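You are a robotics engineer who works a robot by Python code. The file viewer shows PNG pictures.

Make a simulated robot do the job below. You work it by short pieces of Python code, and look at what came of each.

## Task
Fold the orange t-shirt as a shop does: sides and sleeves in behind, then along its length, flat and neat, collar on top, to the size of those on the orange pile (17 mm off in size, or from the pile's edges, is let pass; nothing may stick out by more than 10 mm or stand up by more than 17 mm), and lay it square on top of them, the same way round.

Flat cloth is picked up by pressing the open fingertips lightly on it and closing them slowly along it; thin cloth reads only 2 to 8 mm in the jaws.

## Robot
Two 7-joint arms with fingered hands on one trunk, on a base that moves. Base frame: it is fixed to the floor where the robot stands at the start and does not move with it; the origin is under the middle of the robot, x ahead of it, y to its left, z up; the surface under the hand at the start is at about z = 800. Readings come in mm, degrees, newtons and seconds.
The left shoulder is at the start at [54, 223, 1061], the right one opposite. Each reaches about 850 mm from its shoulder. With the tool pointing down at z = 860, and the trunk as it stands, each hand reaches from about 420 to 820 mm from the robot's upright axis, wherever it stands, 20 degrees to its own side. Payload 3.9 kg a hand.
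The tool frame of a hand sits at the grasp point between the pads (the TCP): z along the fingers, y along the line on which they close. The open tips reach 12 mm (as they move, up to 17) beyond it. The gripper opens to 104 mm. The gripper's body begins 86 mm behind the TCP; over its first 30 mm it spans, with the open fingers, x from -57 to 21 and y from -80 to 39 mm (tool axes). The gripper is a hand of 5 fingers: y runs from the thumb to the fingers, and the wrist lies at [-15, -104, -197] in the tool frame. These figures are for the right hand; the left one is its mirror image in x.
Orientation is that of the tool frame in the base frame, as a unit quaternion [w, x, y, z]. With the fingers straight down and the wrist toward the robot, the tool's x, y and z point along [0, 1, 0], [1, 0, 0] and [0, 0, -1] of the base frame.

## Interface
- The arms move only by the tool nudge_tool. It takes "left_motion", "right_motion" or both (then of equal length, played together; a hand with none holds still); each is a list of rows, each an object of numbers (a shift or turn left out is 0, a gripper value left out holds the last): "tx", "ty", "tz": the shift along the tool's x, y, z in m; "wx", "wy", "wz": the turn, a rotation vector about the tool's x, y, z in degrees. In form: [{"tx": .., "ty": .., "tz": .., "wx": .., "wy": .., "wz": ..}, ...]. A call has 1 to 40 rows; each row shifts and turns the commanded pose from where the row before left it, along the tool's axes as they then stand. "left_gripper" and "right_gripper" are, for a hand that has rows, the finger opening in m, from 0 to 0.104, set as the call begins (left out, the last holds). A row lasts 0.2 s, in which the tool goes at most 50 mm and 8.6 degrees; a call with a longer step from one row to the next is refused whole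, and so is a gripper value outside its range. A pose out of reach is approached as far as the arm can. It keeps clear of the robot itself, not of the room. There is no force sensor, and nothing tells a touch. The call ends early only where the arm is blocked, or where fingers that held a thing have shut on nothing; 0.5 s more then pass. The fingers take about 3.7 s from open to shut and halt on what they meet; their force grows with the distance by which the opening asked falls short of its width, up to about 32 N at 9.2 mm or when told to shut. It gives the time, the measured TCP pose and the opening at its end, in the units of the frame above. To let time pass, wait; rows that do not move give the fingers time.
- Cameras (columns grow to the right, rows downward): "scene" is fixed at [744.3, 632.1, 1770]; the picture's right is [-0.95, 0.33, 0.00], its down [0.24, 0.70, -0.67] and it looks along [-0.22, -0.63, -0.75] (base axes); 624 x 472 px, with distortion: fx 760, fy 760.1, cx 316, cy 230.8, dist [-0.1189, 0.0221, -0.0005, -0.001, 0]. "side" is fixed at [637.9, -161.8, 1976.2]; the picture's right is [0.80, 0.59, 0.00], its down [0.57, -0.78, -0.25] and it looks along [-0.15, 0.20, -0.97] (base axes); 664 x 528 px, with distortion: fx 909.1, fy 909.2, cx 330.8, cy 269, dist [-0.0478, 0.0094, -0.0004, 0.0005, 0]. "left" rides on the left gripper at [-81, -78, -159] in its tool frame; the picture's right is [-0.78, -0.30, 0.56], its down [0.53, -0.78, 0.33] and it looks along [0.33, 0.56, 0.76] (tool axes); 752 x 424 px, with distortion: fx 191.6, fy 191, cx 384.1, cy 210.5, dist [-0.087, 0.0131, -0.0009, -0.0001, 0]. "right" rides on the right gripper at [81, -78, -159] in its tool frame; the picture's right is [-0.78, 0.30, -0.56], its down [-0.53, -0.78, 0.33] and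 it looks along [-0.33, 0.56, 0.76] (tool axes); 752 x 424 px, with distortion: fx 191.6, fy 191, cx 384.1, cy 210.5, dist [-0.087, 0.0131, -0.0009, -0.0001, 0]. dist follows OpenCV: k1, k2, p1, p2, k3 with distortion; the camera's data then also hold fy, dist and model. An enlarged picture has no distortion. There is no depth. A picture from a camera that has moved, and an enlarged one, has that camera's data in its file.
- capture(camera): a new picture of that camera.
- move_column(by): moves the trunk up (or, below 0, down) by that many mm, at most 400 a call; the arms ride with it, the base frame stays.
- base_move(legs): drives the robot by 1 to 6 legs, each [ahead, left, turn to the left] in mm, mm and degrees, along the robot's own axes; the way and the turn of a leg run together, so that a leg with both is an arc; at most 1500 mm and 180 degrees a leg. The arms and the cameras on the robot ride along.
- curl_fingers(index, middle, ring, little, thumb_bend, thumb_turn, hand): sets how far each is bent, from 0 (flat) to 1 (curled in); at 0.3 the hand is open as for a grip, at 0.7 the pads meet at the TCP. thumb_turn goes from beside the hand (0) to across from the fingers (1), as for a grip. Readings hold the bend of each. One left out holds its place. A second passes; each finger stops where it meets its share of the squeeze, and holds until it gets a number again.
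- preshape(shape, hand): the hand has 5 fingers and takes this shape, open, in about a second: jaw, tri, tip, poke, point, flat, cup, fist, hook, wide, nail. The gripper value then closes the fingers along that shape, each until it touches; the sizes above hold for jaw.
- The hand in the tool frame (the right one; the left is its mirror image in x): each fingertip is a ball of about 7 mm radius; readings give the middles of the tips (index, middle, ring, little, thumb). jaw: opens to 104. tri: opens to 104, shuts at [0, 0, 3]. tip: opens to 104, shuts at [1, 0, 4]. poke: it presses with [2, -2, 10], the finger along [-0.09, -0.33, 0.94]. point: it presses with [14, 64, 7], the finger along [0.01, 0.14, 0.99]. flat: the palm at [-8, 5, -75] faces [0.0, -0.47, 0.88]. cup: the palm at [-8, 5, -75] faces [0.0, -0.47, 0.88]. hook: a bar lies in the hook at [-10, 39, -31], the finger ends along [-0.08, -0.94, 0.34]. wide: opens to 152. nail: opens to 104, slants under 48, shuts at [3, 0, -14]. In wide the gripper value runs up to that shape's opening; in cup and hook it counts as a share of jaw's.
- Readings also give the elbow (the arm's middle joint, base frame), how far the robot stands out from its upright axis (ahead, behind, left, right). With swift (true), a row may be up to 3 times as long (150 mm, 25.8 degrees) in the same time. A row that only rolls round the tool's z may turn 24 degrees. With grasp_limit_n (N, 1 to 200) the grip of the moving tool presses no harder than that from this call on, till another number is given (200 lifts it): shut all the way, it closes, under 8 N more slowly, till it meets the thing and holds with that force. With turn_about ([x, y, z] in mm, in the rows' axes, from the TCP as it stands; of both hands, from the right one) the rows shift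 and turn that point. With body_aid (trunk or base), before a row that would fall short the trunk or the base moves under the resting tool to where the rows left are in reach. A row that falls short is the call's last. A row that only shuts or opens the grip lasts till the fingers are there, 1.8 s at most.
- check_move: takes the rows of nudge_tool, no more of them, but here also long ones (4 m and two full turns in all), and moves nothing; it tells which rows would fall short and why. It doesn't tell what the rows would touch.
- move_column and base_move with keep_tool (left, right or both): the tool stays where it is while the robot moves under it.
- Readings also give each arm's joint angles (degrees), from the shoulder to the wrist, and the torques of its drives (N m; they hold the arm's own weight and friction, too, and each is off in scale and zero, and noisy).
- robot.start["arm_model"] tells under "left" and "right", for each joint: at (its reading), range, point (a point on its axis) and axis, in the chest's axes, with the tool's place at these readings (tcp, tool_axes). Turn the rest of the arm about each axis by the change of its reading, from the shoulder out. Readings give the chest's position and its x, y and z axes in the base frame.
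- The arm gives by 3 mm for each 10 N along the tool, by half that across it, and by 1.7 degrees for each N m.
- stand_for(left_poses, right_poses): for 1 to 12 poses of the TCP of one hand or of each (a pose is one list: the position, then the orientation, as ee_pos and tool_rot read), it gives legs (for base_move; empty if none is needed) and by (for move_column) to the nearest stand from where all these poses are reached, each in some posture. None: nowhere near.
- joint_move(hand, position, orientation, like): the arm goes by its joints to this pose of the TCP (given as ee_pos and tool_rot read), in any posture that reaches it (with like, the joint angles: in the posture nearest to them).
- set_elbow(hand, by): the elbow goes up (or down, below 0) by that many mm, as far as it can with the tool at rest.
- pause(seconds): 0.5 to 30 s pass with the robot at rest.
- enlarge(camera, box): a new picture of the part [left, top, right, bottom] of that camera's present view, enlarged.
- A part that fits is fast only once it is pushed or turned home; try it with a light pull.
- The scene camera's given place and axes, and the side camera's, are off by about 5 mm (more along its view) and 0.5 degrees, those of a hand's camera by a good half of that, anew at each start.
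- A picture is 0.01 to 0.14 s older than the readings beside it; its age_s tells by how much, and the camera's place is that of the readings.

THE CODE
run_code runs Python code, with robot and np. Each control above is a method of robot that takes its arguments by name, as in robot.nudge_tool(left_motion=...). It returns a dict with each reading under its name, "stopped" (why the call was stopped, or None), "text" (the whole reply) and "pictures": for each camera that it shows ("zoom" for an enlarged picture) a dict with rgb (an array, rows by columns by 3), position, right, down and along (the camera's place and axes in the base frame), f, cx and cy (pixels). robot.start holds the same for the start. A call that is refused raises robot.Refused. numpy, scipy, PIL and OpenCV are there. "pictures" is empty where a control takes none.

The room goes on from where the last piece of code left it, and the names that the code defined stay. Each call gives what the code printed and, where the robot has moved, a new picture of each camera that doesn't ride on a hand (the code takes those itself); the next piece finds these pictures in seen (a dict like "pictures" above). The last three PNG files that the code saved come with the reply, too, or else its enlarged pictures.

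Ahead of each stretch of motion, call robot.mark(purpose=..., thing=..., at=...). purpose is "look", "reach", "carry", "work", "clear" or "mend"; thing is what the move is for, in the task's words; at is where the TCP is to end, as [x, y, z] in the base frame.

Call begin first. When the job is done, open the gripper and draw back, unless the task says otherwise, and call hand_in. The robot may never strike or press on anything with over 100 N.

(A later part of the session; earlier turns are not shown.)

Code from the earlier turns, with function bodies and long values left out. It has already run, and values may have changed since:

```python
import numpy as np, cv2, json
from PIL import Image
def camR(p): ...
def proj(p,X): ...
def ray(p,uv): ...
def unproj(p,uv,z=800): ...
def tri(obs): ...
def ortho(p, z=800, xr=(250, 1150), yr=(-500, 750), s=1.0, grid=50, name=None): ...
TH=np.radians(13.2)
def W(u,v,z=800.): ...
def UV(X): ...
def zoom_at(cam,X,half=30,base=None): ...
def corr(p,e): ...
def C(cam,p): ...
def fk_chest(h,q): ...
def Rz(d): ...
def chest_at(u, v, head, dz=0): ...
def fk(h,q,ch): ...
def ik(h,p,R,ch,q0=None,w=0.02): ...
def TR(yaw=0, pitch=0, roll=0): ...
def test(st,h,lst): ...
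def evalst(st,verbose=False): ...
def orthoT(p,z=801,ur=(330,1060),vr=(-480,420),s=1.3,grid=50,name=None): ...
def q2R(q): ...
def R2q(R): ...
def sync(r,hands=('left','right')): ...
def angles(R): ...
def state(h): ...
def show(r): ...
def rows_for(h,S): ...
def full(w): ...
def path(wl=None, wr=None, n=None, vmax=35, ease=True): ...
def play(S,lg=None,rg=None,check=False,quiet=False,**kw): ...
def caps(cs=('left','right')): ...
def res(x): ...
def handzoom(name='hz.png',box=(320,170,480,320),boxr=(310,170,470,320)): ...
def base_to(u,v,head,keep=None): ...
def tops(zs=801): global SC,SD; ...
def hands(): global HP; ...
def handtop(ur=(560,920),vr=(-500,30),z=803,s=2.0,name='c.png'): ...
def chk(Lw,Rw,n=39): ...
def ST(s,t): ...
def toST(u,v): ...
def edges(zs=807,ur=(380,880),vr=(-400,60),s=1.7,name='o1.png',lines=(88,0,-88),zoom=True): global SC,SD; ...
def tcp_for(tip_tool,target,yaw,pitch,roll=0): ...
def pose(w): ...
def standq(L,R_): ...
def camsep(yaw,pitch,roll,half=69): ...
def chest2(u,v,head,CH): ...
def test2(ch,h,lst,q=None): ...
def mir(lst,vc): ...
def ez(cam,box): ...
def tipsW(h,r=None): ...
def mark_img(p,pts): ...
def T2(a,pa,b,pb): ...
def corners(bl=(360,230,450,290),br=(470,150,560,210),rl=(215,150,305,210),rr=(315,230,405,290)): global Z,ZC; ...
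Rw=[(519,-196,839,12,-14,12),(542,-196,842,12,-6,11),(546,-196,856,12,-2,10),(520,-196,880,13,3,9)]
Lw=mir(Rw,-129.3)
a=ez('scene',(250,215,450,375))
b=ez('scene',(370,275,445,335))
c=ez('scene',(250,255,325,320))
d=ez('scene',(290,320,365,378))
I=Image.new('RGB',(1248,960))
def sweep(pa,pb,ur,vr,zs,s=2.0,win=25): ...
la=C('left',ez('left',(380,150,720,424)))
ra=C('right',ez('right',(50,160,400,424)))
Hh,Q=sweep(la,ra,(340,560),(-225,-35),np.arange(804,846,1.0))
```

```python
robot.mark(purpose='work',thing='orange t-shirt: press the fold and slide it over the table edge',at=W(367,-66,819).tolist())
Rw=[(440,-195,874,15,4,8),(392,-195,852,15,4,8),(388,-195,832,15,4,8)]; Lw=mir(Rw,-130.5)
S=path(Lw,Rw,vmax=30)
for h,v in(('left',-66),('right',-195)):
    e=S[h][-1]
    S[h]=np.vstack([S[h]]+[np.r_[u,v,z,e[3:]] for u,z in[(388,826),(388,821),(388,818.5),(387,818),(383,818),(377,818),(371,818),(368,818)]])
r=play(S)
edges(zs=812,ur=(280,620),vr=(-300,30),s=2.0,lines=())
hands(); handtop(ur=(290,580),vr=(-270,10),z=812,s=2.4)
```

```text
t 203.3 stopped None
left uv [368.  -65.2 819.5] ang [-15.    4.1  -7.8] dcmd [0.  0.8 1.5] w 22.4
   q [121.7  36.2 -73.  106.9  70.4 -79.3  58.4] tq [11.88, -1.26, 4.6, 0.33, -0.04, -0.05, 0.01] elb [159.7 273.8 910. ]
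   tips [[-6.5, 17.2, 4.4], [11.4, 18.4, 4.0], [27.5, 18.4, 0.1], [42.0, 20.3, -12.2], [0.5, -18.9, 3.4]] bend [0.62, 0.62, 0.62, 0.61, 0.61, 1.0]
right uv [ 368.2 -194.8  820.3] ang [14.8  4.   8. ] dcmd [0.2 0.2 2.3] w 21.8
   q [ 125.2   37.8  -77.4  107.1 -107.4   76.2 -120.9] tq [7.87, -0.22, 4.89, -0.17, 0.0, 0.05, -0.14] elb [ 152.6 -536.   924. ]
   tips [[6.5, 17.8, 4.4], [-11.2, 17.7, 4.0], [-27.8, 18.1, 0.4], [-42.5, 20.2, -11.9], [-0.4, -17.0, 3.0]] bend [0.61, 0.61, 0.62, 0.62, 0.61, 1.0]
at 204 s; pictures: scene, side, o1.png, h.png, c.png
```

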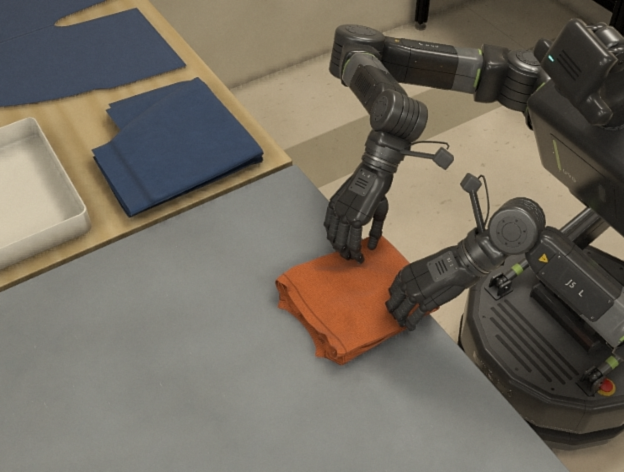

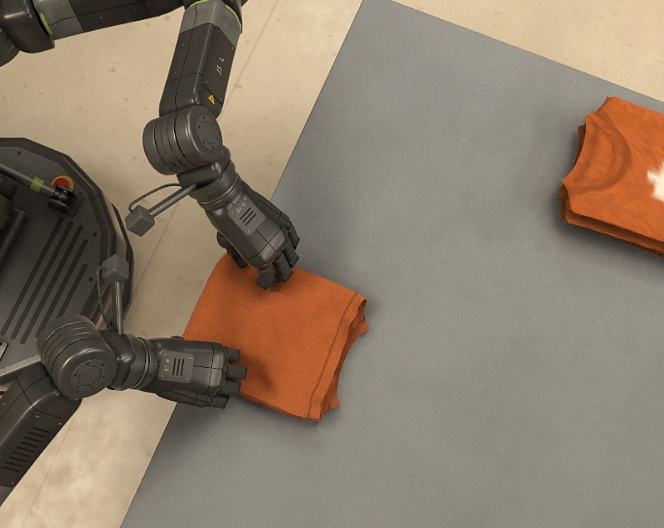

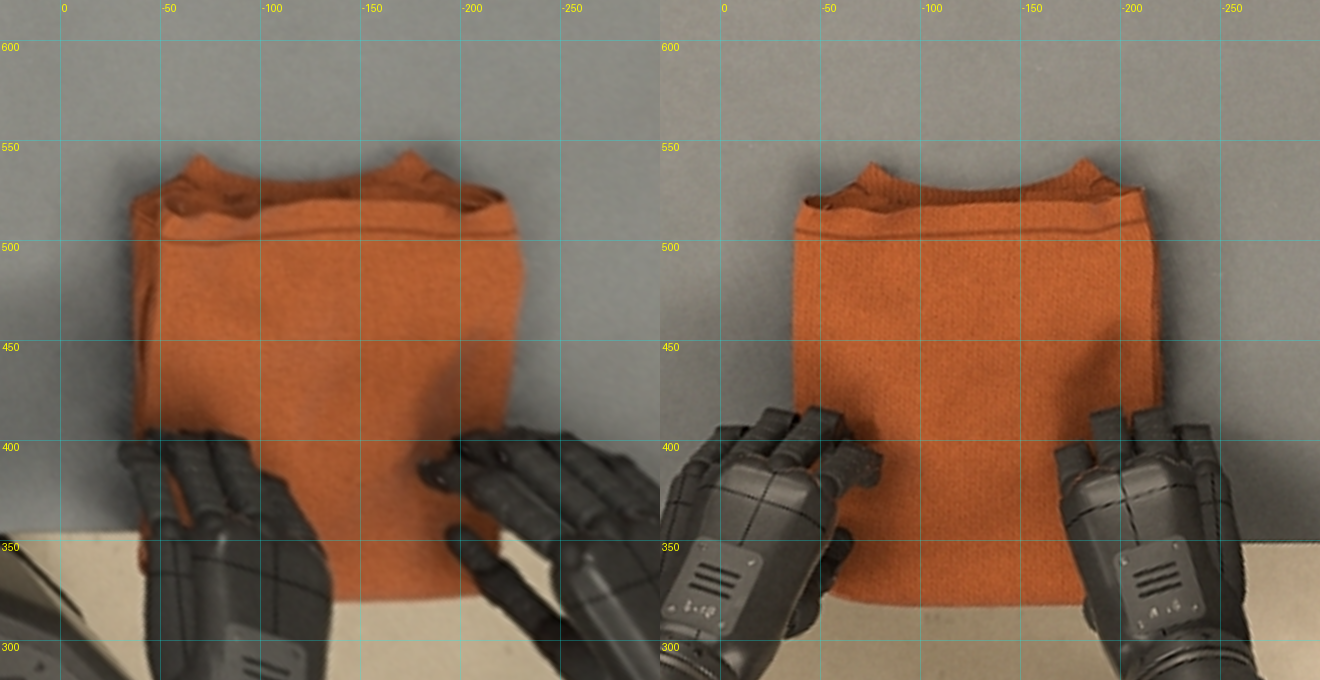

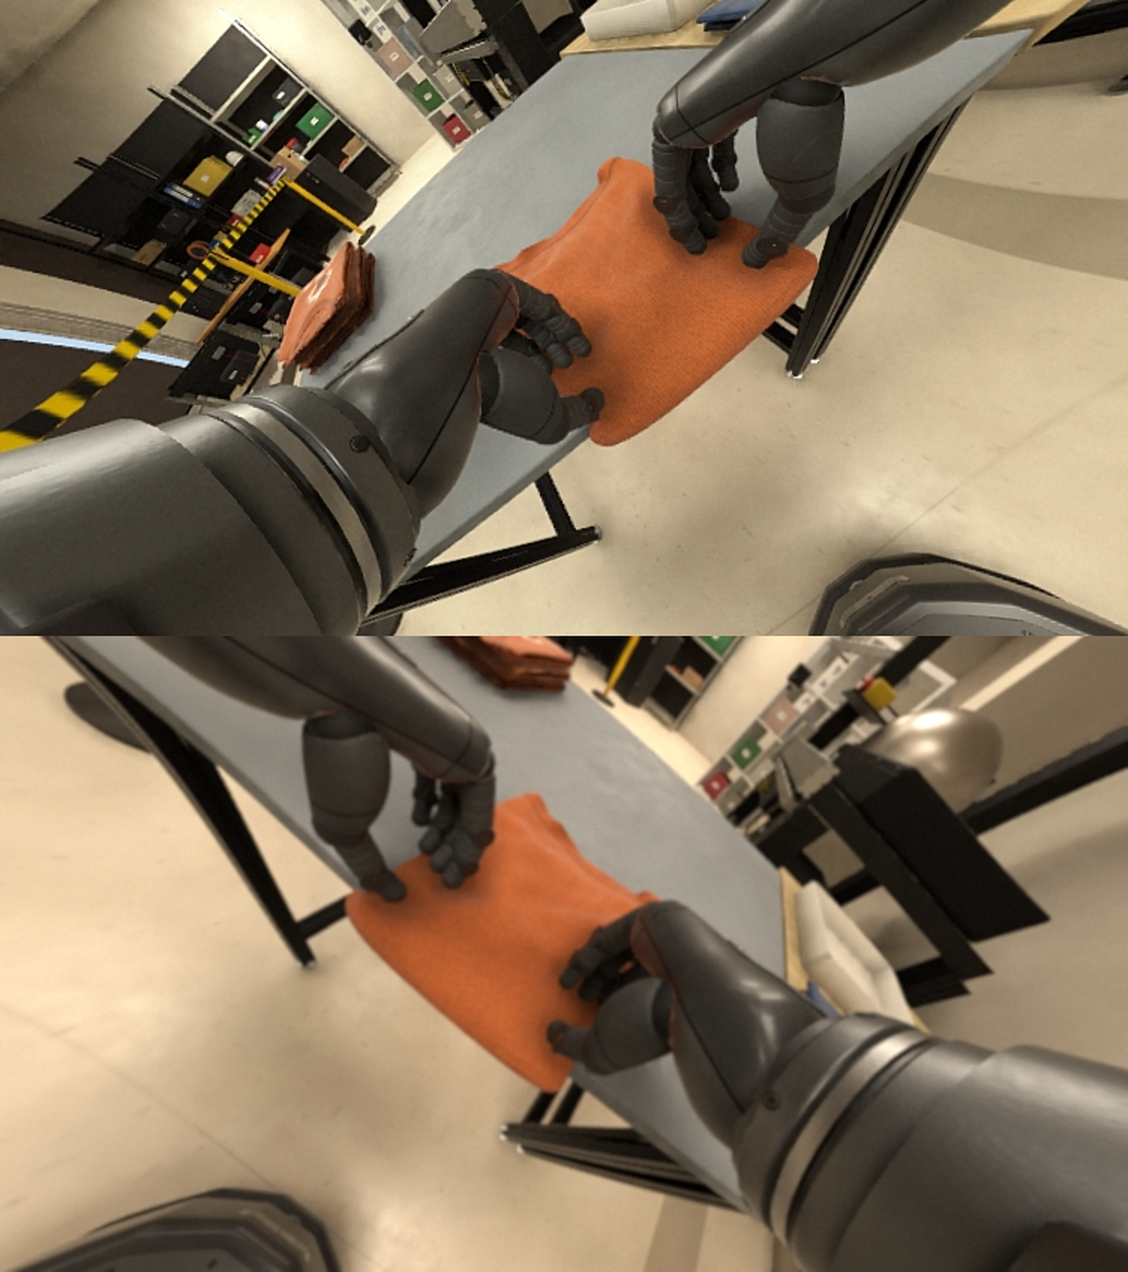

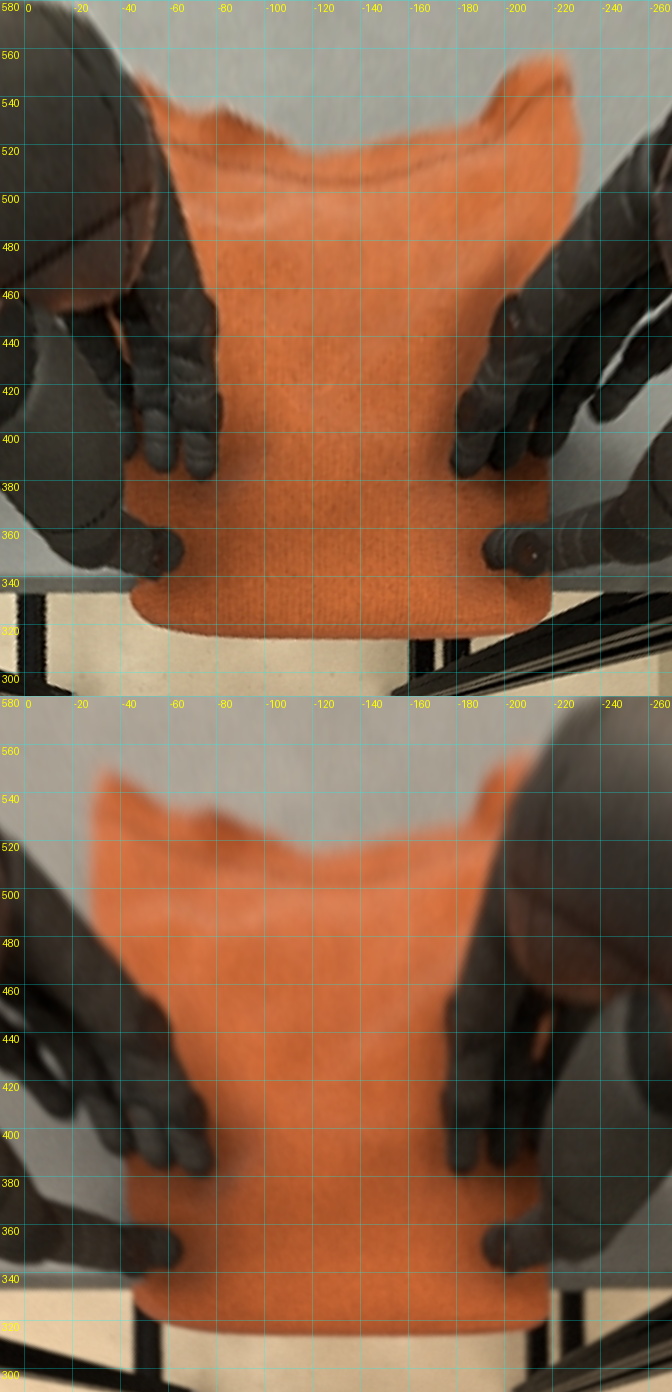

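```python
robot.mark(purpose='reach',thing='fold end of the orange t-shirt',at=W(368,-67,808).tolist())
Rw=[(366,-193,846,15,7,8),(338,-192,850,15,24,8),(328,-192,813,15,37,8),(346,-192,807,15,38,8),(368,-192,807,15,38,8)]
Lw=mir(Rw,-130.5)
if chk(Lw,Rw):
    r=play(path(Lw,Rw,n=19),lg=80,rg=80)
    for h in('left','right'): print(h,np.array([UV(t) for t in tipsW(h)]))
    hands(); corners(bl=(350,225,470,305),br=(455,140,575,220),rl=(200,140,320,220),rr=(295,225,415,305))
```

```text
every row is in reach
t 208.0 stopped None
left uv [367.4 -68.6 806.3] ang [-15.  38.  -8.] dcmd [-0.6  0.4 -0.7] w 79.5
   q [109.6  46.3 -78.4 130.   21.5 -65.4  80.1] tq [12.08, -0.71, 6.65, 1.3, -1.09, 0.29, 0.13] elb [126.1 318.6 853. ]
   tips [[-6.5, 47.1, 4.0], [10.7, 46.6, 4.0], [28.0, 48.5, 0.9], [42.9, 47.3, -14.4], [-0.1, -48.3, 3.0]] bend [0.39, 0.39, 0.39, 0.4, 0.4, 0.99]
right uv [ 367.6 -191.5  806.9] ang [15.  37.8  8. ] dcmd [-0.4  0.5 -0.1] w 80.5
   q [ 113.    47.8  -82.   130.2 -158.    63.6  -97.7] tq [8.36, 0.33, 6.96, -0.57, -1.11, -0.38, -0.12] elb [ 120.8 -579.9  867. ]
   tips [[6.7, 47.1, 3.6], [-10.5, 47.5, 4.2], [-27.0, 48.2, -0.2], [-42.1, 46.0, -13.5], [0.3, -48.5, 3.1]] bend [0.39, 0.39, 0.39, 0.41, 0.39, 0.98]
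left [[403.3 -85.5 832.9]
 [408.7 -69.3 830.7]
 [414.3 -52.6 832.4]
 [410.  -34.  842. ]
 [332.3 -59.7 774.2]]
right [[ 403.2 -174.6  833.7]
 [ 409.7 -190.4  831.6]
 [ 413.4 -206.9  833.6]
 [ 409.5 -225.4  841. ]
 [ 332.2 -200.2  774.8]]
at 208 s; pictures: scene, side, h.png, z.png
```

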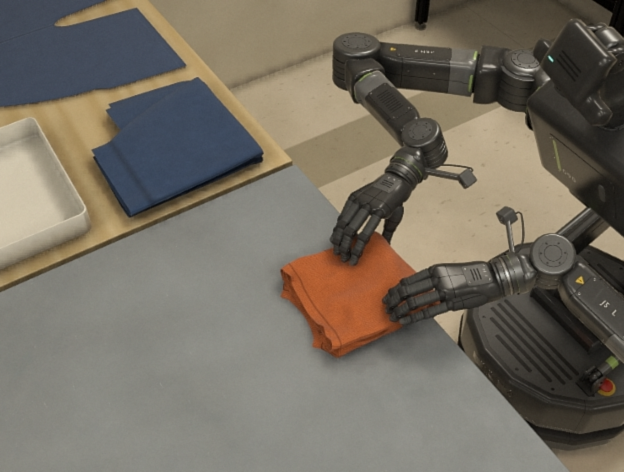

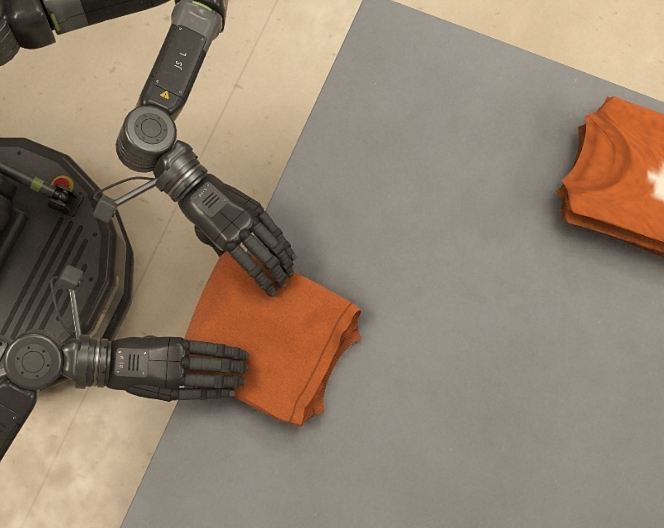

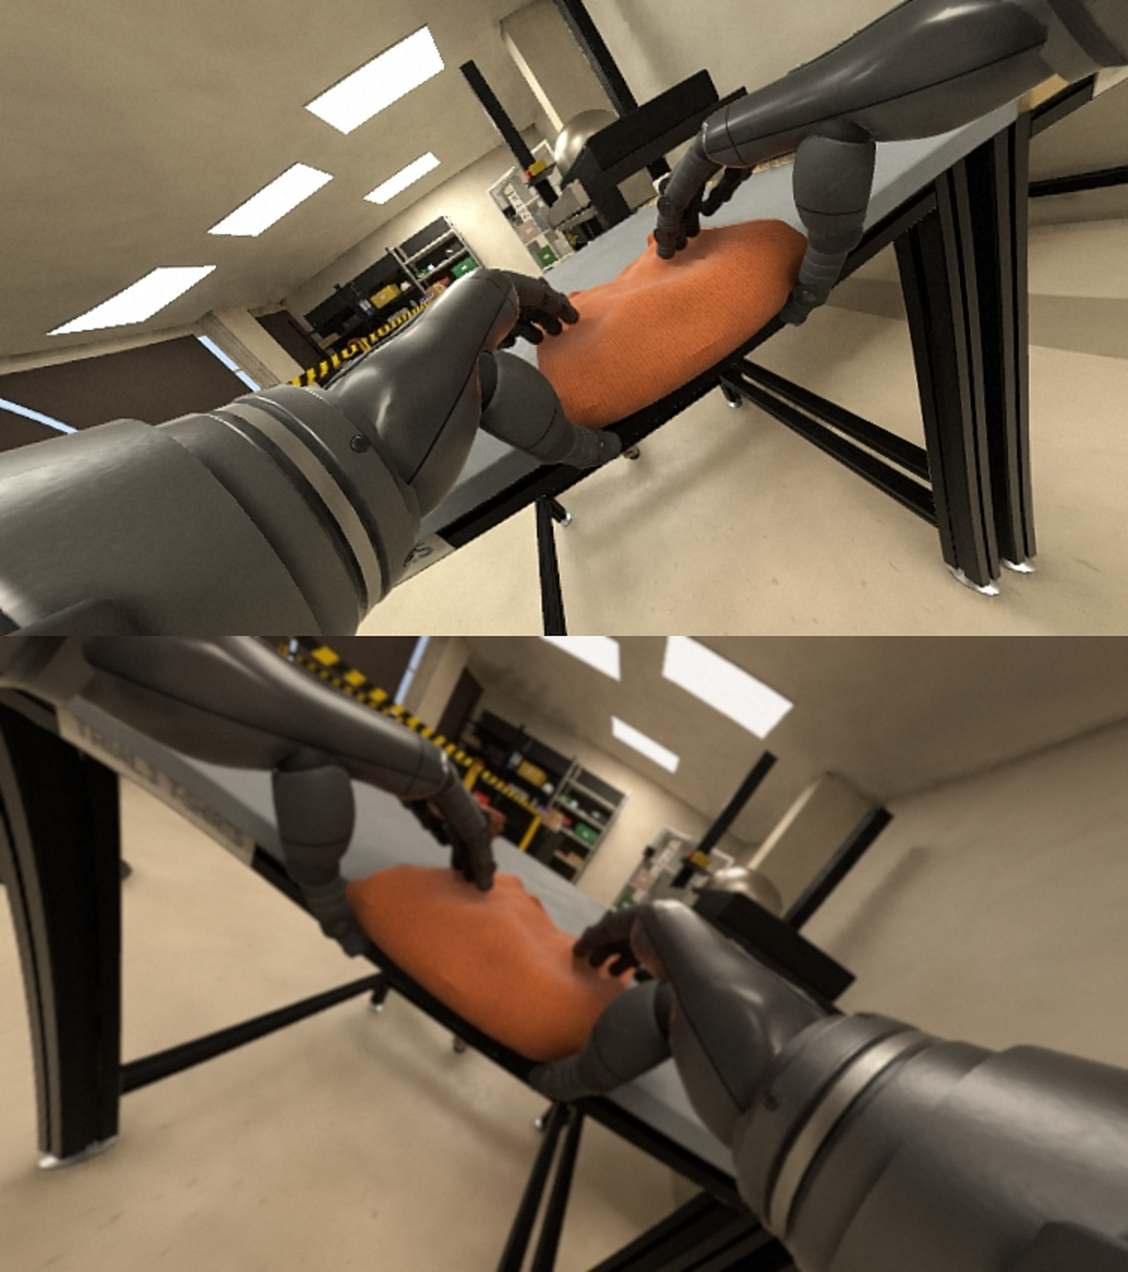

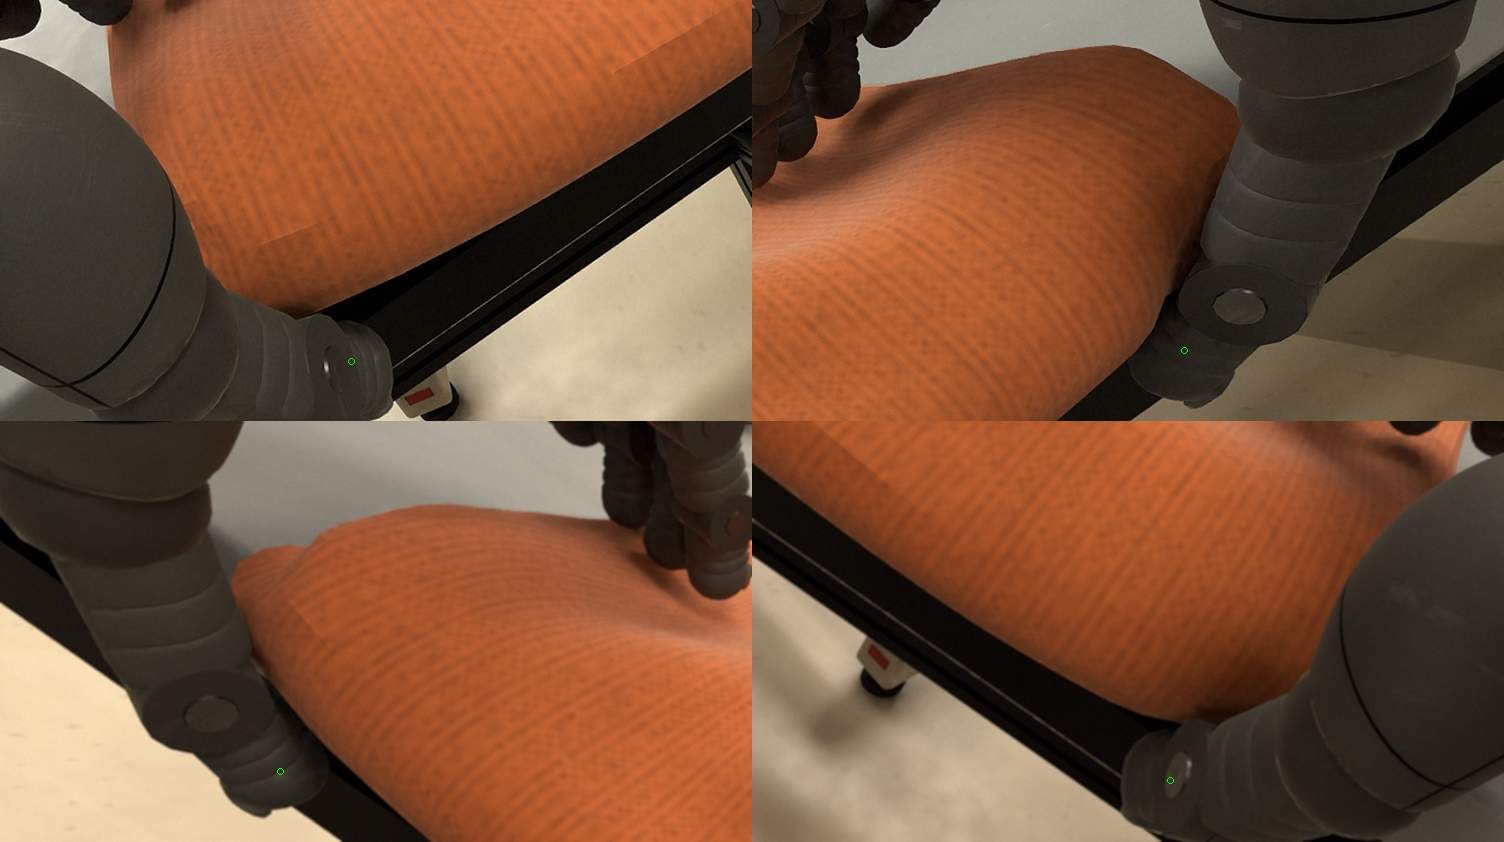

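```python
edges(zs=812,ur=(280,600),vr=(-290,30),s=2.0,lines=())
la=C('left',ez('left',(350,130,570,310))); ra=C('right',ez('right',(200,130,420,310)))
# sweep on vertical planes u=const to get the fold's nose
def orthoU(p,u,vr,zr,s=3):
    vs=np.arange(vr[1],vr[0],-1/s); zs=np.arange(zr[1],zr[0],-1/s); V,Zz=np.meshgrid(vs,zs)
    X=np.stack([u*np.cos(TH)-V*np.sin(TH),u*np.sin(TH)+V*np.cos(TH),Zz],-1); uv=proj(p,X).astype(np.float32)
    return cv2.remap(np.ascontiguousarray(p['rgb']),uv[...,0],uv[...,1],cv2.INTER_CUBIC)
def sweepU(pa,pb,us,vr,zr,s=3,win=20):
    sc=[]
    for u in us:
        A=orthoU(pa,u,vr,zr,s).astype(np.float32).mean(2); B=orthoU(pb,u,vr,zr,s).astype(np.float32).mean(2)
        hp=lambda X:cv2.GaussianBlur(X,(0,0),1.5)-cv2.GaussianBlur(X,(0,0),6)
        A,B=hp(A),hp(B); g=lambda X:cv2.GaussianBlur(X,(0,0),win/2)
        sc.append(g(A*B)/np.sqrt(g(A*A)*g(B*B)+1e-6))
    sc=np.array(sc); return np.array(us)[sc.argmax(0)],sc.max(0)
U_,Q=sweepU(la,ra,np.arange(295,360,1.0),(-210,-50),(770,835))
print('z',835-np.arange(195)[7::15]/3); print(U_[7::15,30::60].astype(int)); print(np.round(Q[7::15,30::60],1))
```

```text
z [832.7 827.7 822.7 817.7 812.7 807.7 802.7 797.7 792.7 787.7 782.7 777.7 772.7]
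[[305 359 321 356 333 355 346 307]
 [306 359 359 354 324 355 350 307]
 [308 353 331 351 339 359 359 317]
 [358 324 318 300 295 332 327 315]
 [323 324 319 304 295 302 326 316]
 [324 317 319 307 301 306 314 318]
 [322 320 316 295 307 311 320 319]
 [324 323 319 301 313 315 320 320]
 [324 327 326 306 316 318 323 318]
 [326 328 330 310 320 323 324 317]
 [329 330 331 312 325 328 327 311]
 [355 332 332 336 339 331 331 312]
 [355 333 333 340 339 332 332 323]]
[[0.8 0.7 0.2 0.6 0.5 0.6 0.8 0.8]
 [0.4 0.3 0.3 0.3 0.3 0.6 0.7 0.6]
 [0.2 0.2 0.2 0.2 0.3 0.4 0.5 0.4]
 [0.1 0.3 0.2 0.2 0.3 0.3 0.2 0.4]
 [0.2 0.3 0.2 0.3 0.7 0.4 0.3 0.6]
 [0.4 0.4 0.2 0.3 0.7 0.6 0.3 0.5]
 [0.4 0.4 0.4 0.6 0.7 0.8 0.6 0.7]
 [0.5 0.7 0.5 0.7 0.7 0.9 0.8 0.7]
 [0.5 0.9 0.7 0.8 0.7 0.9 0.9 0.4]
 [0.4 1.  0.9 0.8 0.7 0.8 0.9 0.3]
 [0.4 0.9 1.  0.8 0.8 0.7 0.8 0.3]
 [0.2 0.8 1.  0.9 0.8 0.7 0.6 0.4]
 [0.5 0.8 1.  1.  0.9 0.7 0.7 0.4]]
at 208 s; pictures: o1.png
```

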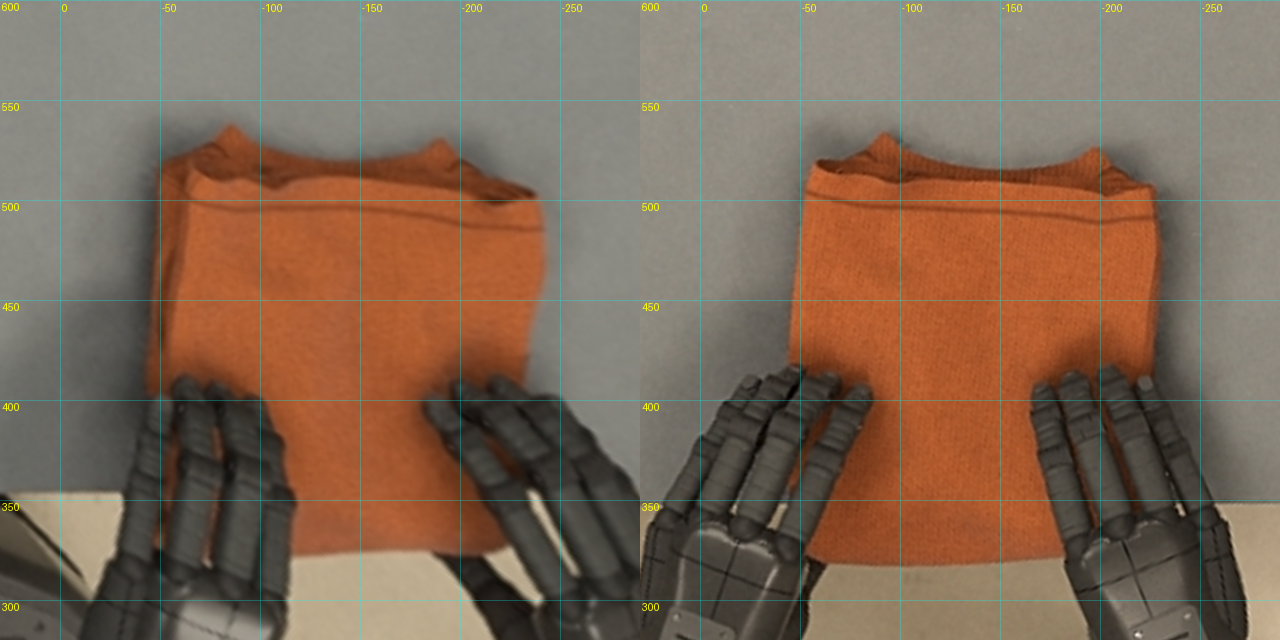

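```python
Lw=[(373,-69,809,-15,38,-8),(370,-69,822,-15,38,-8),(367,-69,834,-15,38,-8),(367,-69,845,-15,38,-8)]
Rw=[(369,-190,809,15,38,8),(364,-188,822,15,38,8),(360,-187,834,15,38,8),(359,-187,845,15,38,8)]
if chk(Lw,Rw):
    r=play(path(Lw,Rw,n=8,ease=False))
    for h in('left','right'): print(h,np.array([UV(t) for t in tipsW(h)]))
    edges(zs=812,ur=(280,600),vr=(-290,30),s=2.0,lines=())
    hands(); corners(bl=(350,225,470,305),br=(455,140,575,220),rl=(200,140,320,220),rr=(295,225,415,305))
```

```text
every row is in reach
t 209.9 stopped None
left uv [365.9 -68.2 844.6] ang [-15.   38.1  -7.9] dcmd [-1.1  0.8 -0.4] w 79.5
   q [114.   45.8 -75.1 129.3  28.9 -67.2  77.2] tq [12.26, -1.22, 6.47, 0.17, -1.03, 0.37, 0.14] elb [128.8 317.  873. ]
   tips [[-6.5, 47.1, 4.0], [10.7, 46.6, 4.0], [28.0, 48.5, 0.9], [42.9, 47.3, -14.4], [-0.1, -48.3, 3.0]] bend [0.39, 0.39, 0.39, 0.4, 0.4, 0.99]
right uv [ 357.9 -186.7  844.9] ang [15.  37.9  8. ] dcmd [-1.1  0.3 -0.1] w 80.5
   q [ 117.9   46.7  -79.1  130.8 -150.7   67.   -99.6] tq [7.97, -0.28, 6.52, -1.19, -1.16, -0.35, -0.06] elb [ 125.1 -574.7  888. ]
   tips [[6.7, 47.1, 3.6], [-10.5, 47.5, 4.2], [-27.0, 48.2, -0.2], [-42.1, 46.0, -13.5], [0.3, -48.5, 3.1]] bend [0.39, 0.39, 0.39, 0.41, 0.39, 0.98]
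left [[401.7 -85.  871.2]
 [407.2 -68.8 869.1]
 [412.7 -52.1 870.8]
 [408.4 -33.5 880.4]
 [330.8 -59.3 812.5]]
right [[ 393.5 -169.7  871.8]
 [ 400.  -185.6  869.7]
 [ 403.7 -202.1  871.7]
 [ 399.8 -220.6  879.1]
 [ 322.6 -195.4  812.7]]
at 210 s; pictures: scene, side, o1.png, h.png, z.png
```

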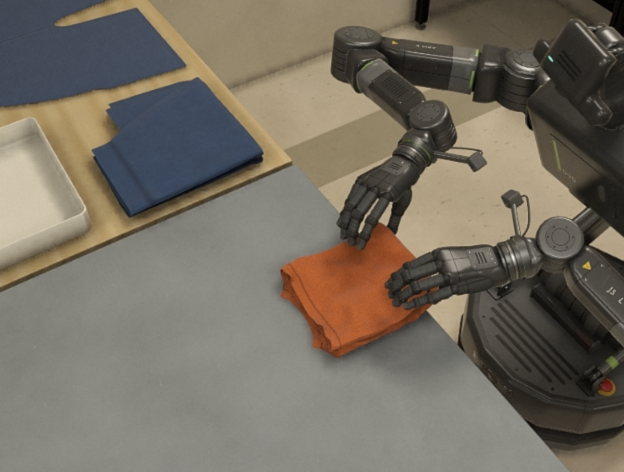

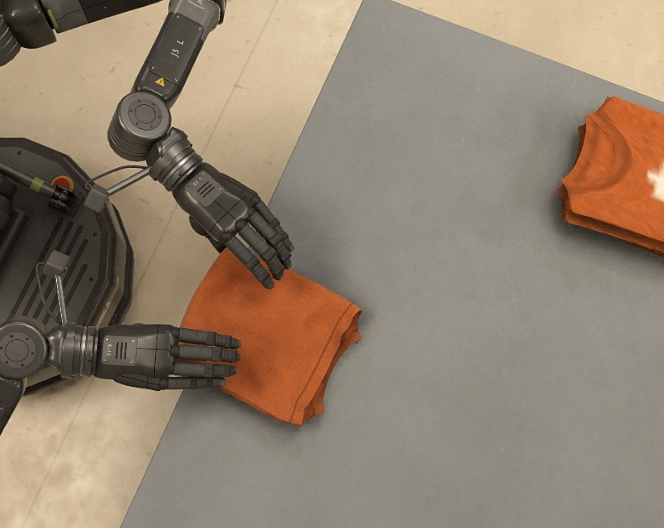

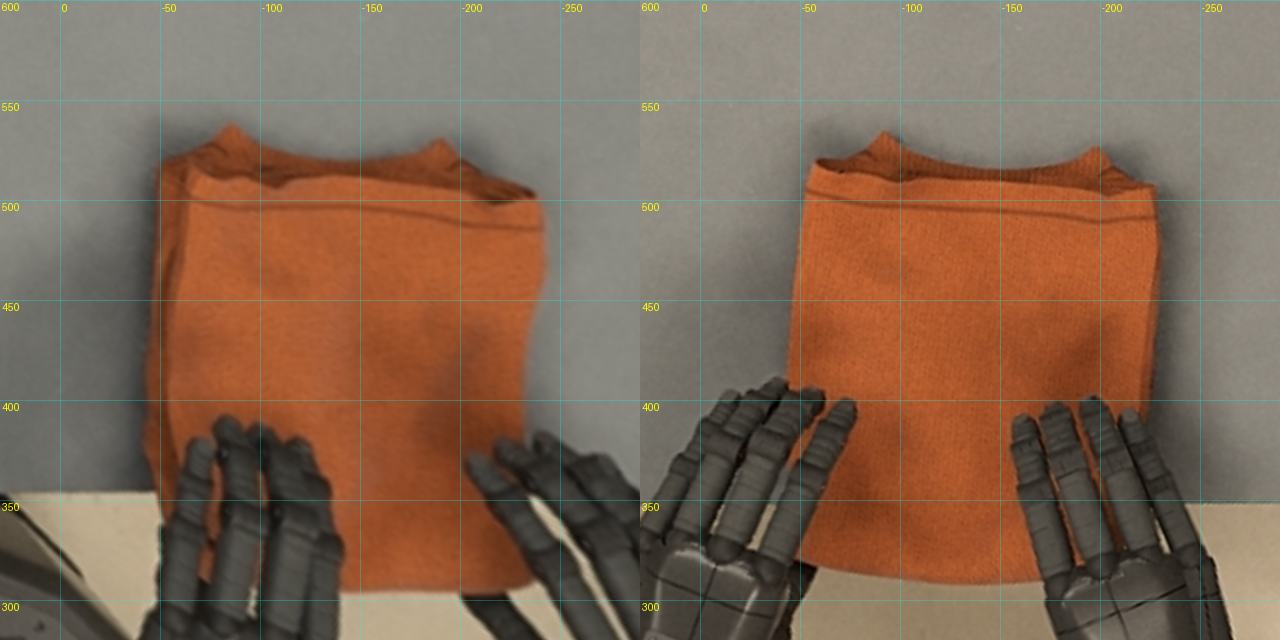

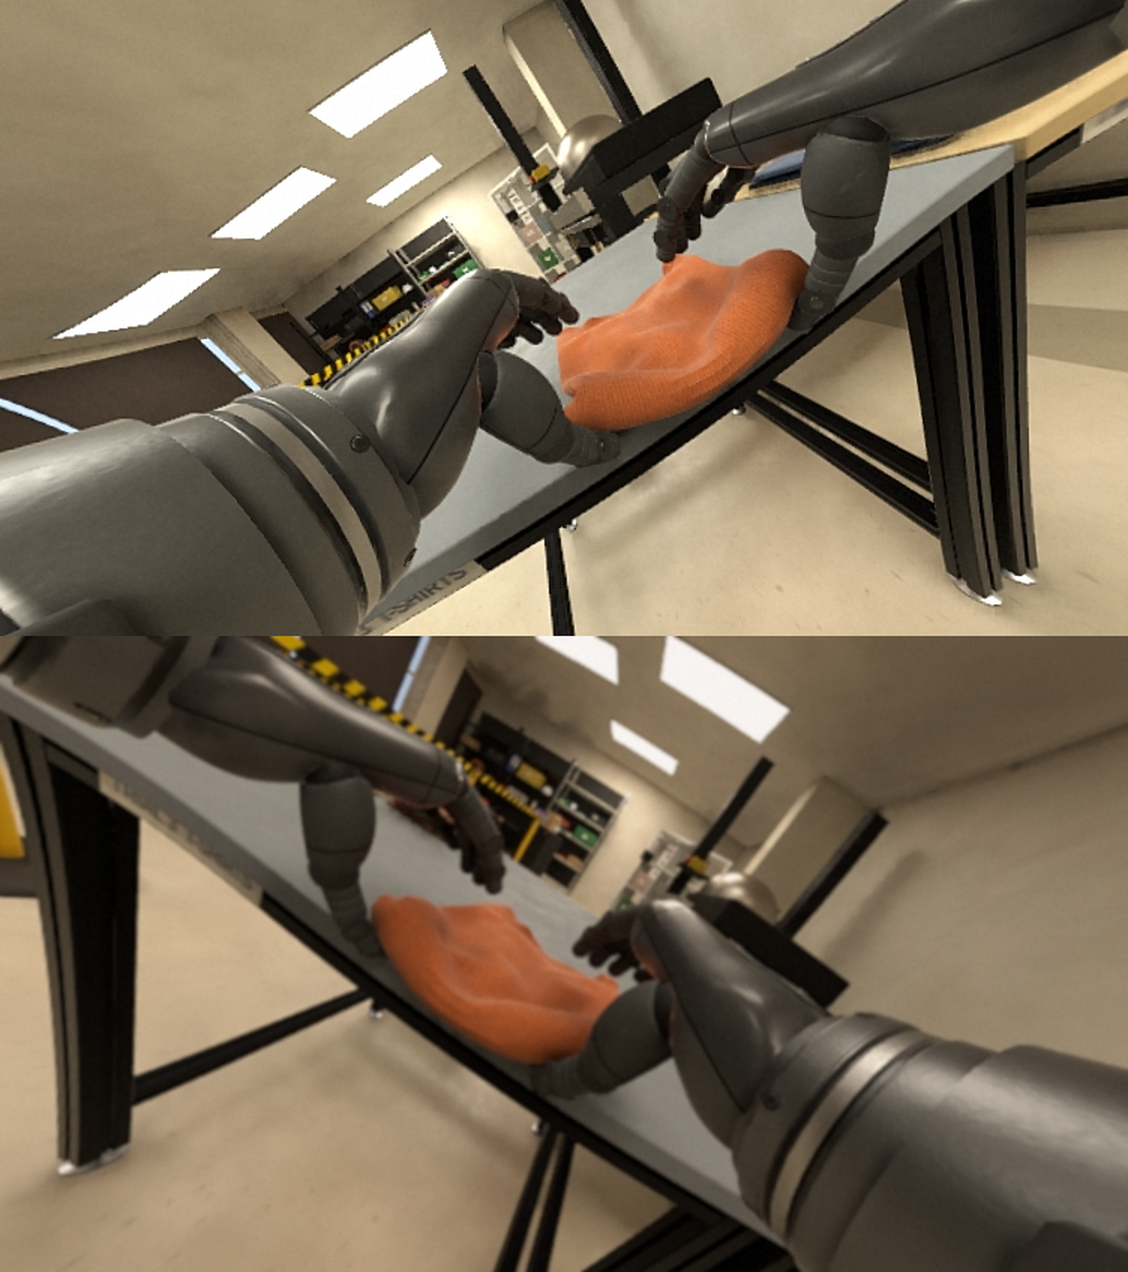

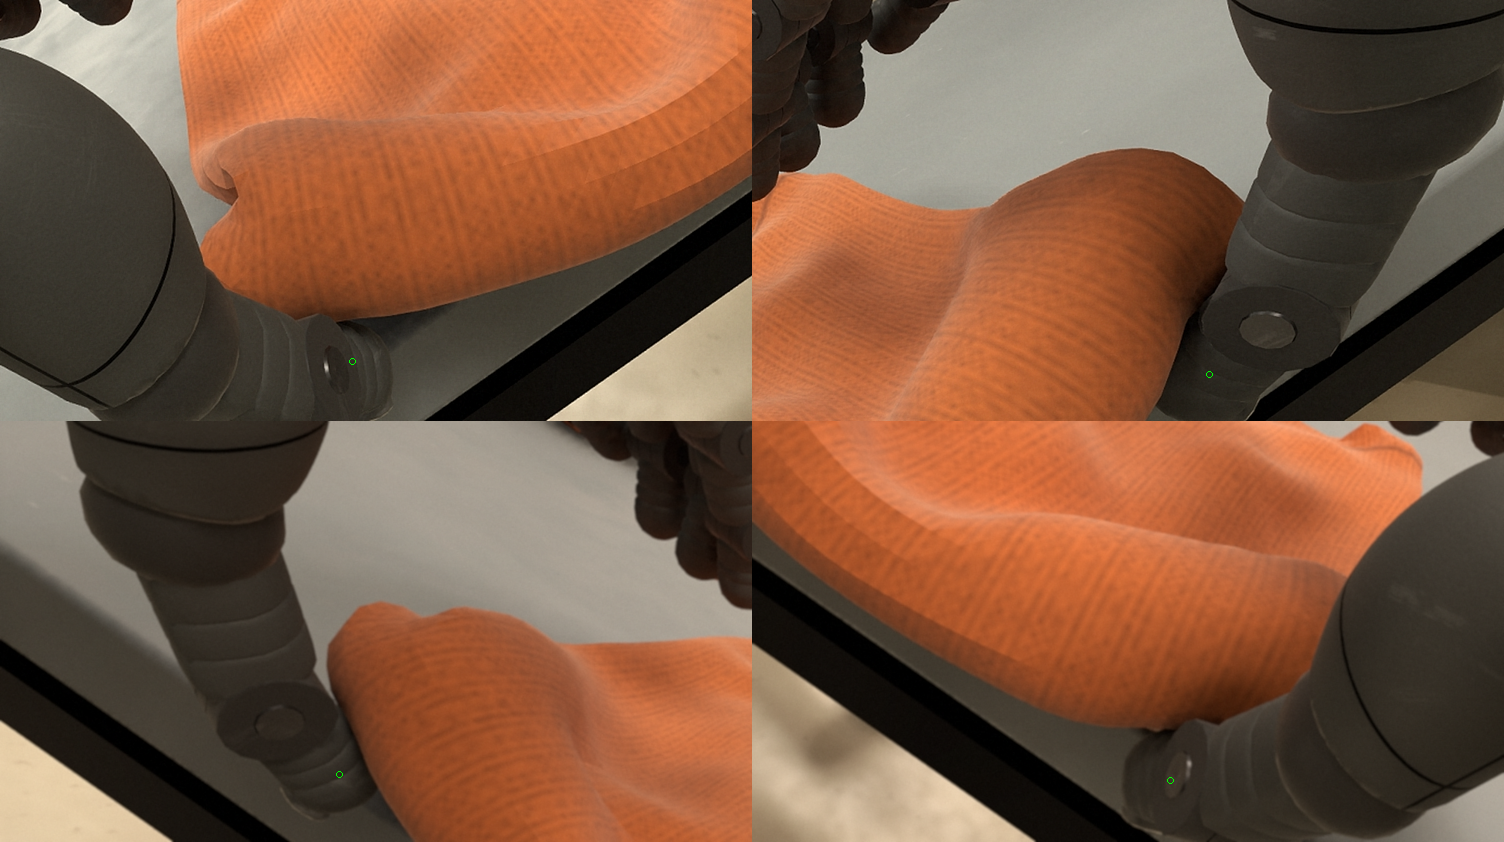

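```python
Lw=[(341,-62.5,826,-15,38,-8)]; Rw=[(333,-193.5,826,15,38,8)]
S=path(Lw,Rw,n=13,ease=False)
for h in S: S[h]=np.vstack([S[h]]+[S[h][-1:]]*4)
r=play(S,lg=0,rg=0)
for h in('left','right'): print(h,np.array([UV(t) for t in tipsW(h)]))
edges(zs=812,ur=(280,600),vr=(-290,30),s=2.0,lines=())
hands(); corners(bl=(345,195,465,275),br=(440,115,560,195),rl=(215,115,335,195),rr=(300,195,420,275))
```

```text
t 213.7 stopped None
left uv [340.1 -62.7 825.9] ang [-14.9  38.1  -8.1] dcmd [-0.9 -0.2 -0.1] w 0.0
   q [111.9  48.1 -76.4 135.2  25.3 -69.4  80.4] tq [10.97, -0.37, 5.84, 0.68, -0.98, 0.29, 0.11] elb [118.7 326.5 864. ]
   tips [[-7.7, 5.4, 4.7], [10.4, 3.8, 4.8], [28.1, -0.1, -0.3], [42.8, 1.2, -12.9], [-1.1, -12.5, 2.6]] bend [0.67, 0.71, 0.72, 0.72, 0.68, 1.0]
right uv [ 332.8 -192.3  826.2] ang [15.  37.9  8. ] dcmd [-0.2  1.2  0.2] w 0.0
   q [ 115.3   48.9  -79.7  136.6 -154.5   69.4  -97. ] tq [7.16, 0.01, 5.68, -0.67, -0.99, -0.22, -0.04] elb [ 116.7 -584.1  877. ]
   tips [[6.3, 6.8, 4.5], [-12.0, 4.6, 5.6], [-27.5, 1.1, 0.8], [-43.6, 0.7, -11.6], [0.6, -12.7, 3.1]] bend [0.67, 0.7, 0.71, 0.72, 0.68, 1.0]
left [[344.2 -72.4 826.4]
 [349.1 -55.2 823.4]
 [349.3 -36.3 823. ]
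 [348.3 -19.2 831.9]
 [331.6 -62.  816.3]]
right [[ 338.3 -183.7  827.6]
 [ 343.4 -200.9  823.3]
 [ 343.4 -217.5  823.2]
 [ 341.7 -236.3  830.9]
 [ 324.6 -193.4  816. ]]
at 214 s; pictures: scene, side, o1.png, h.png, z.png
```

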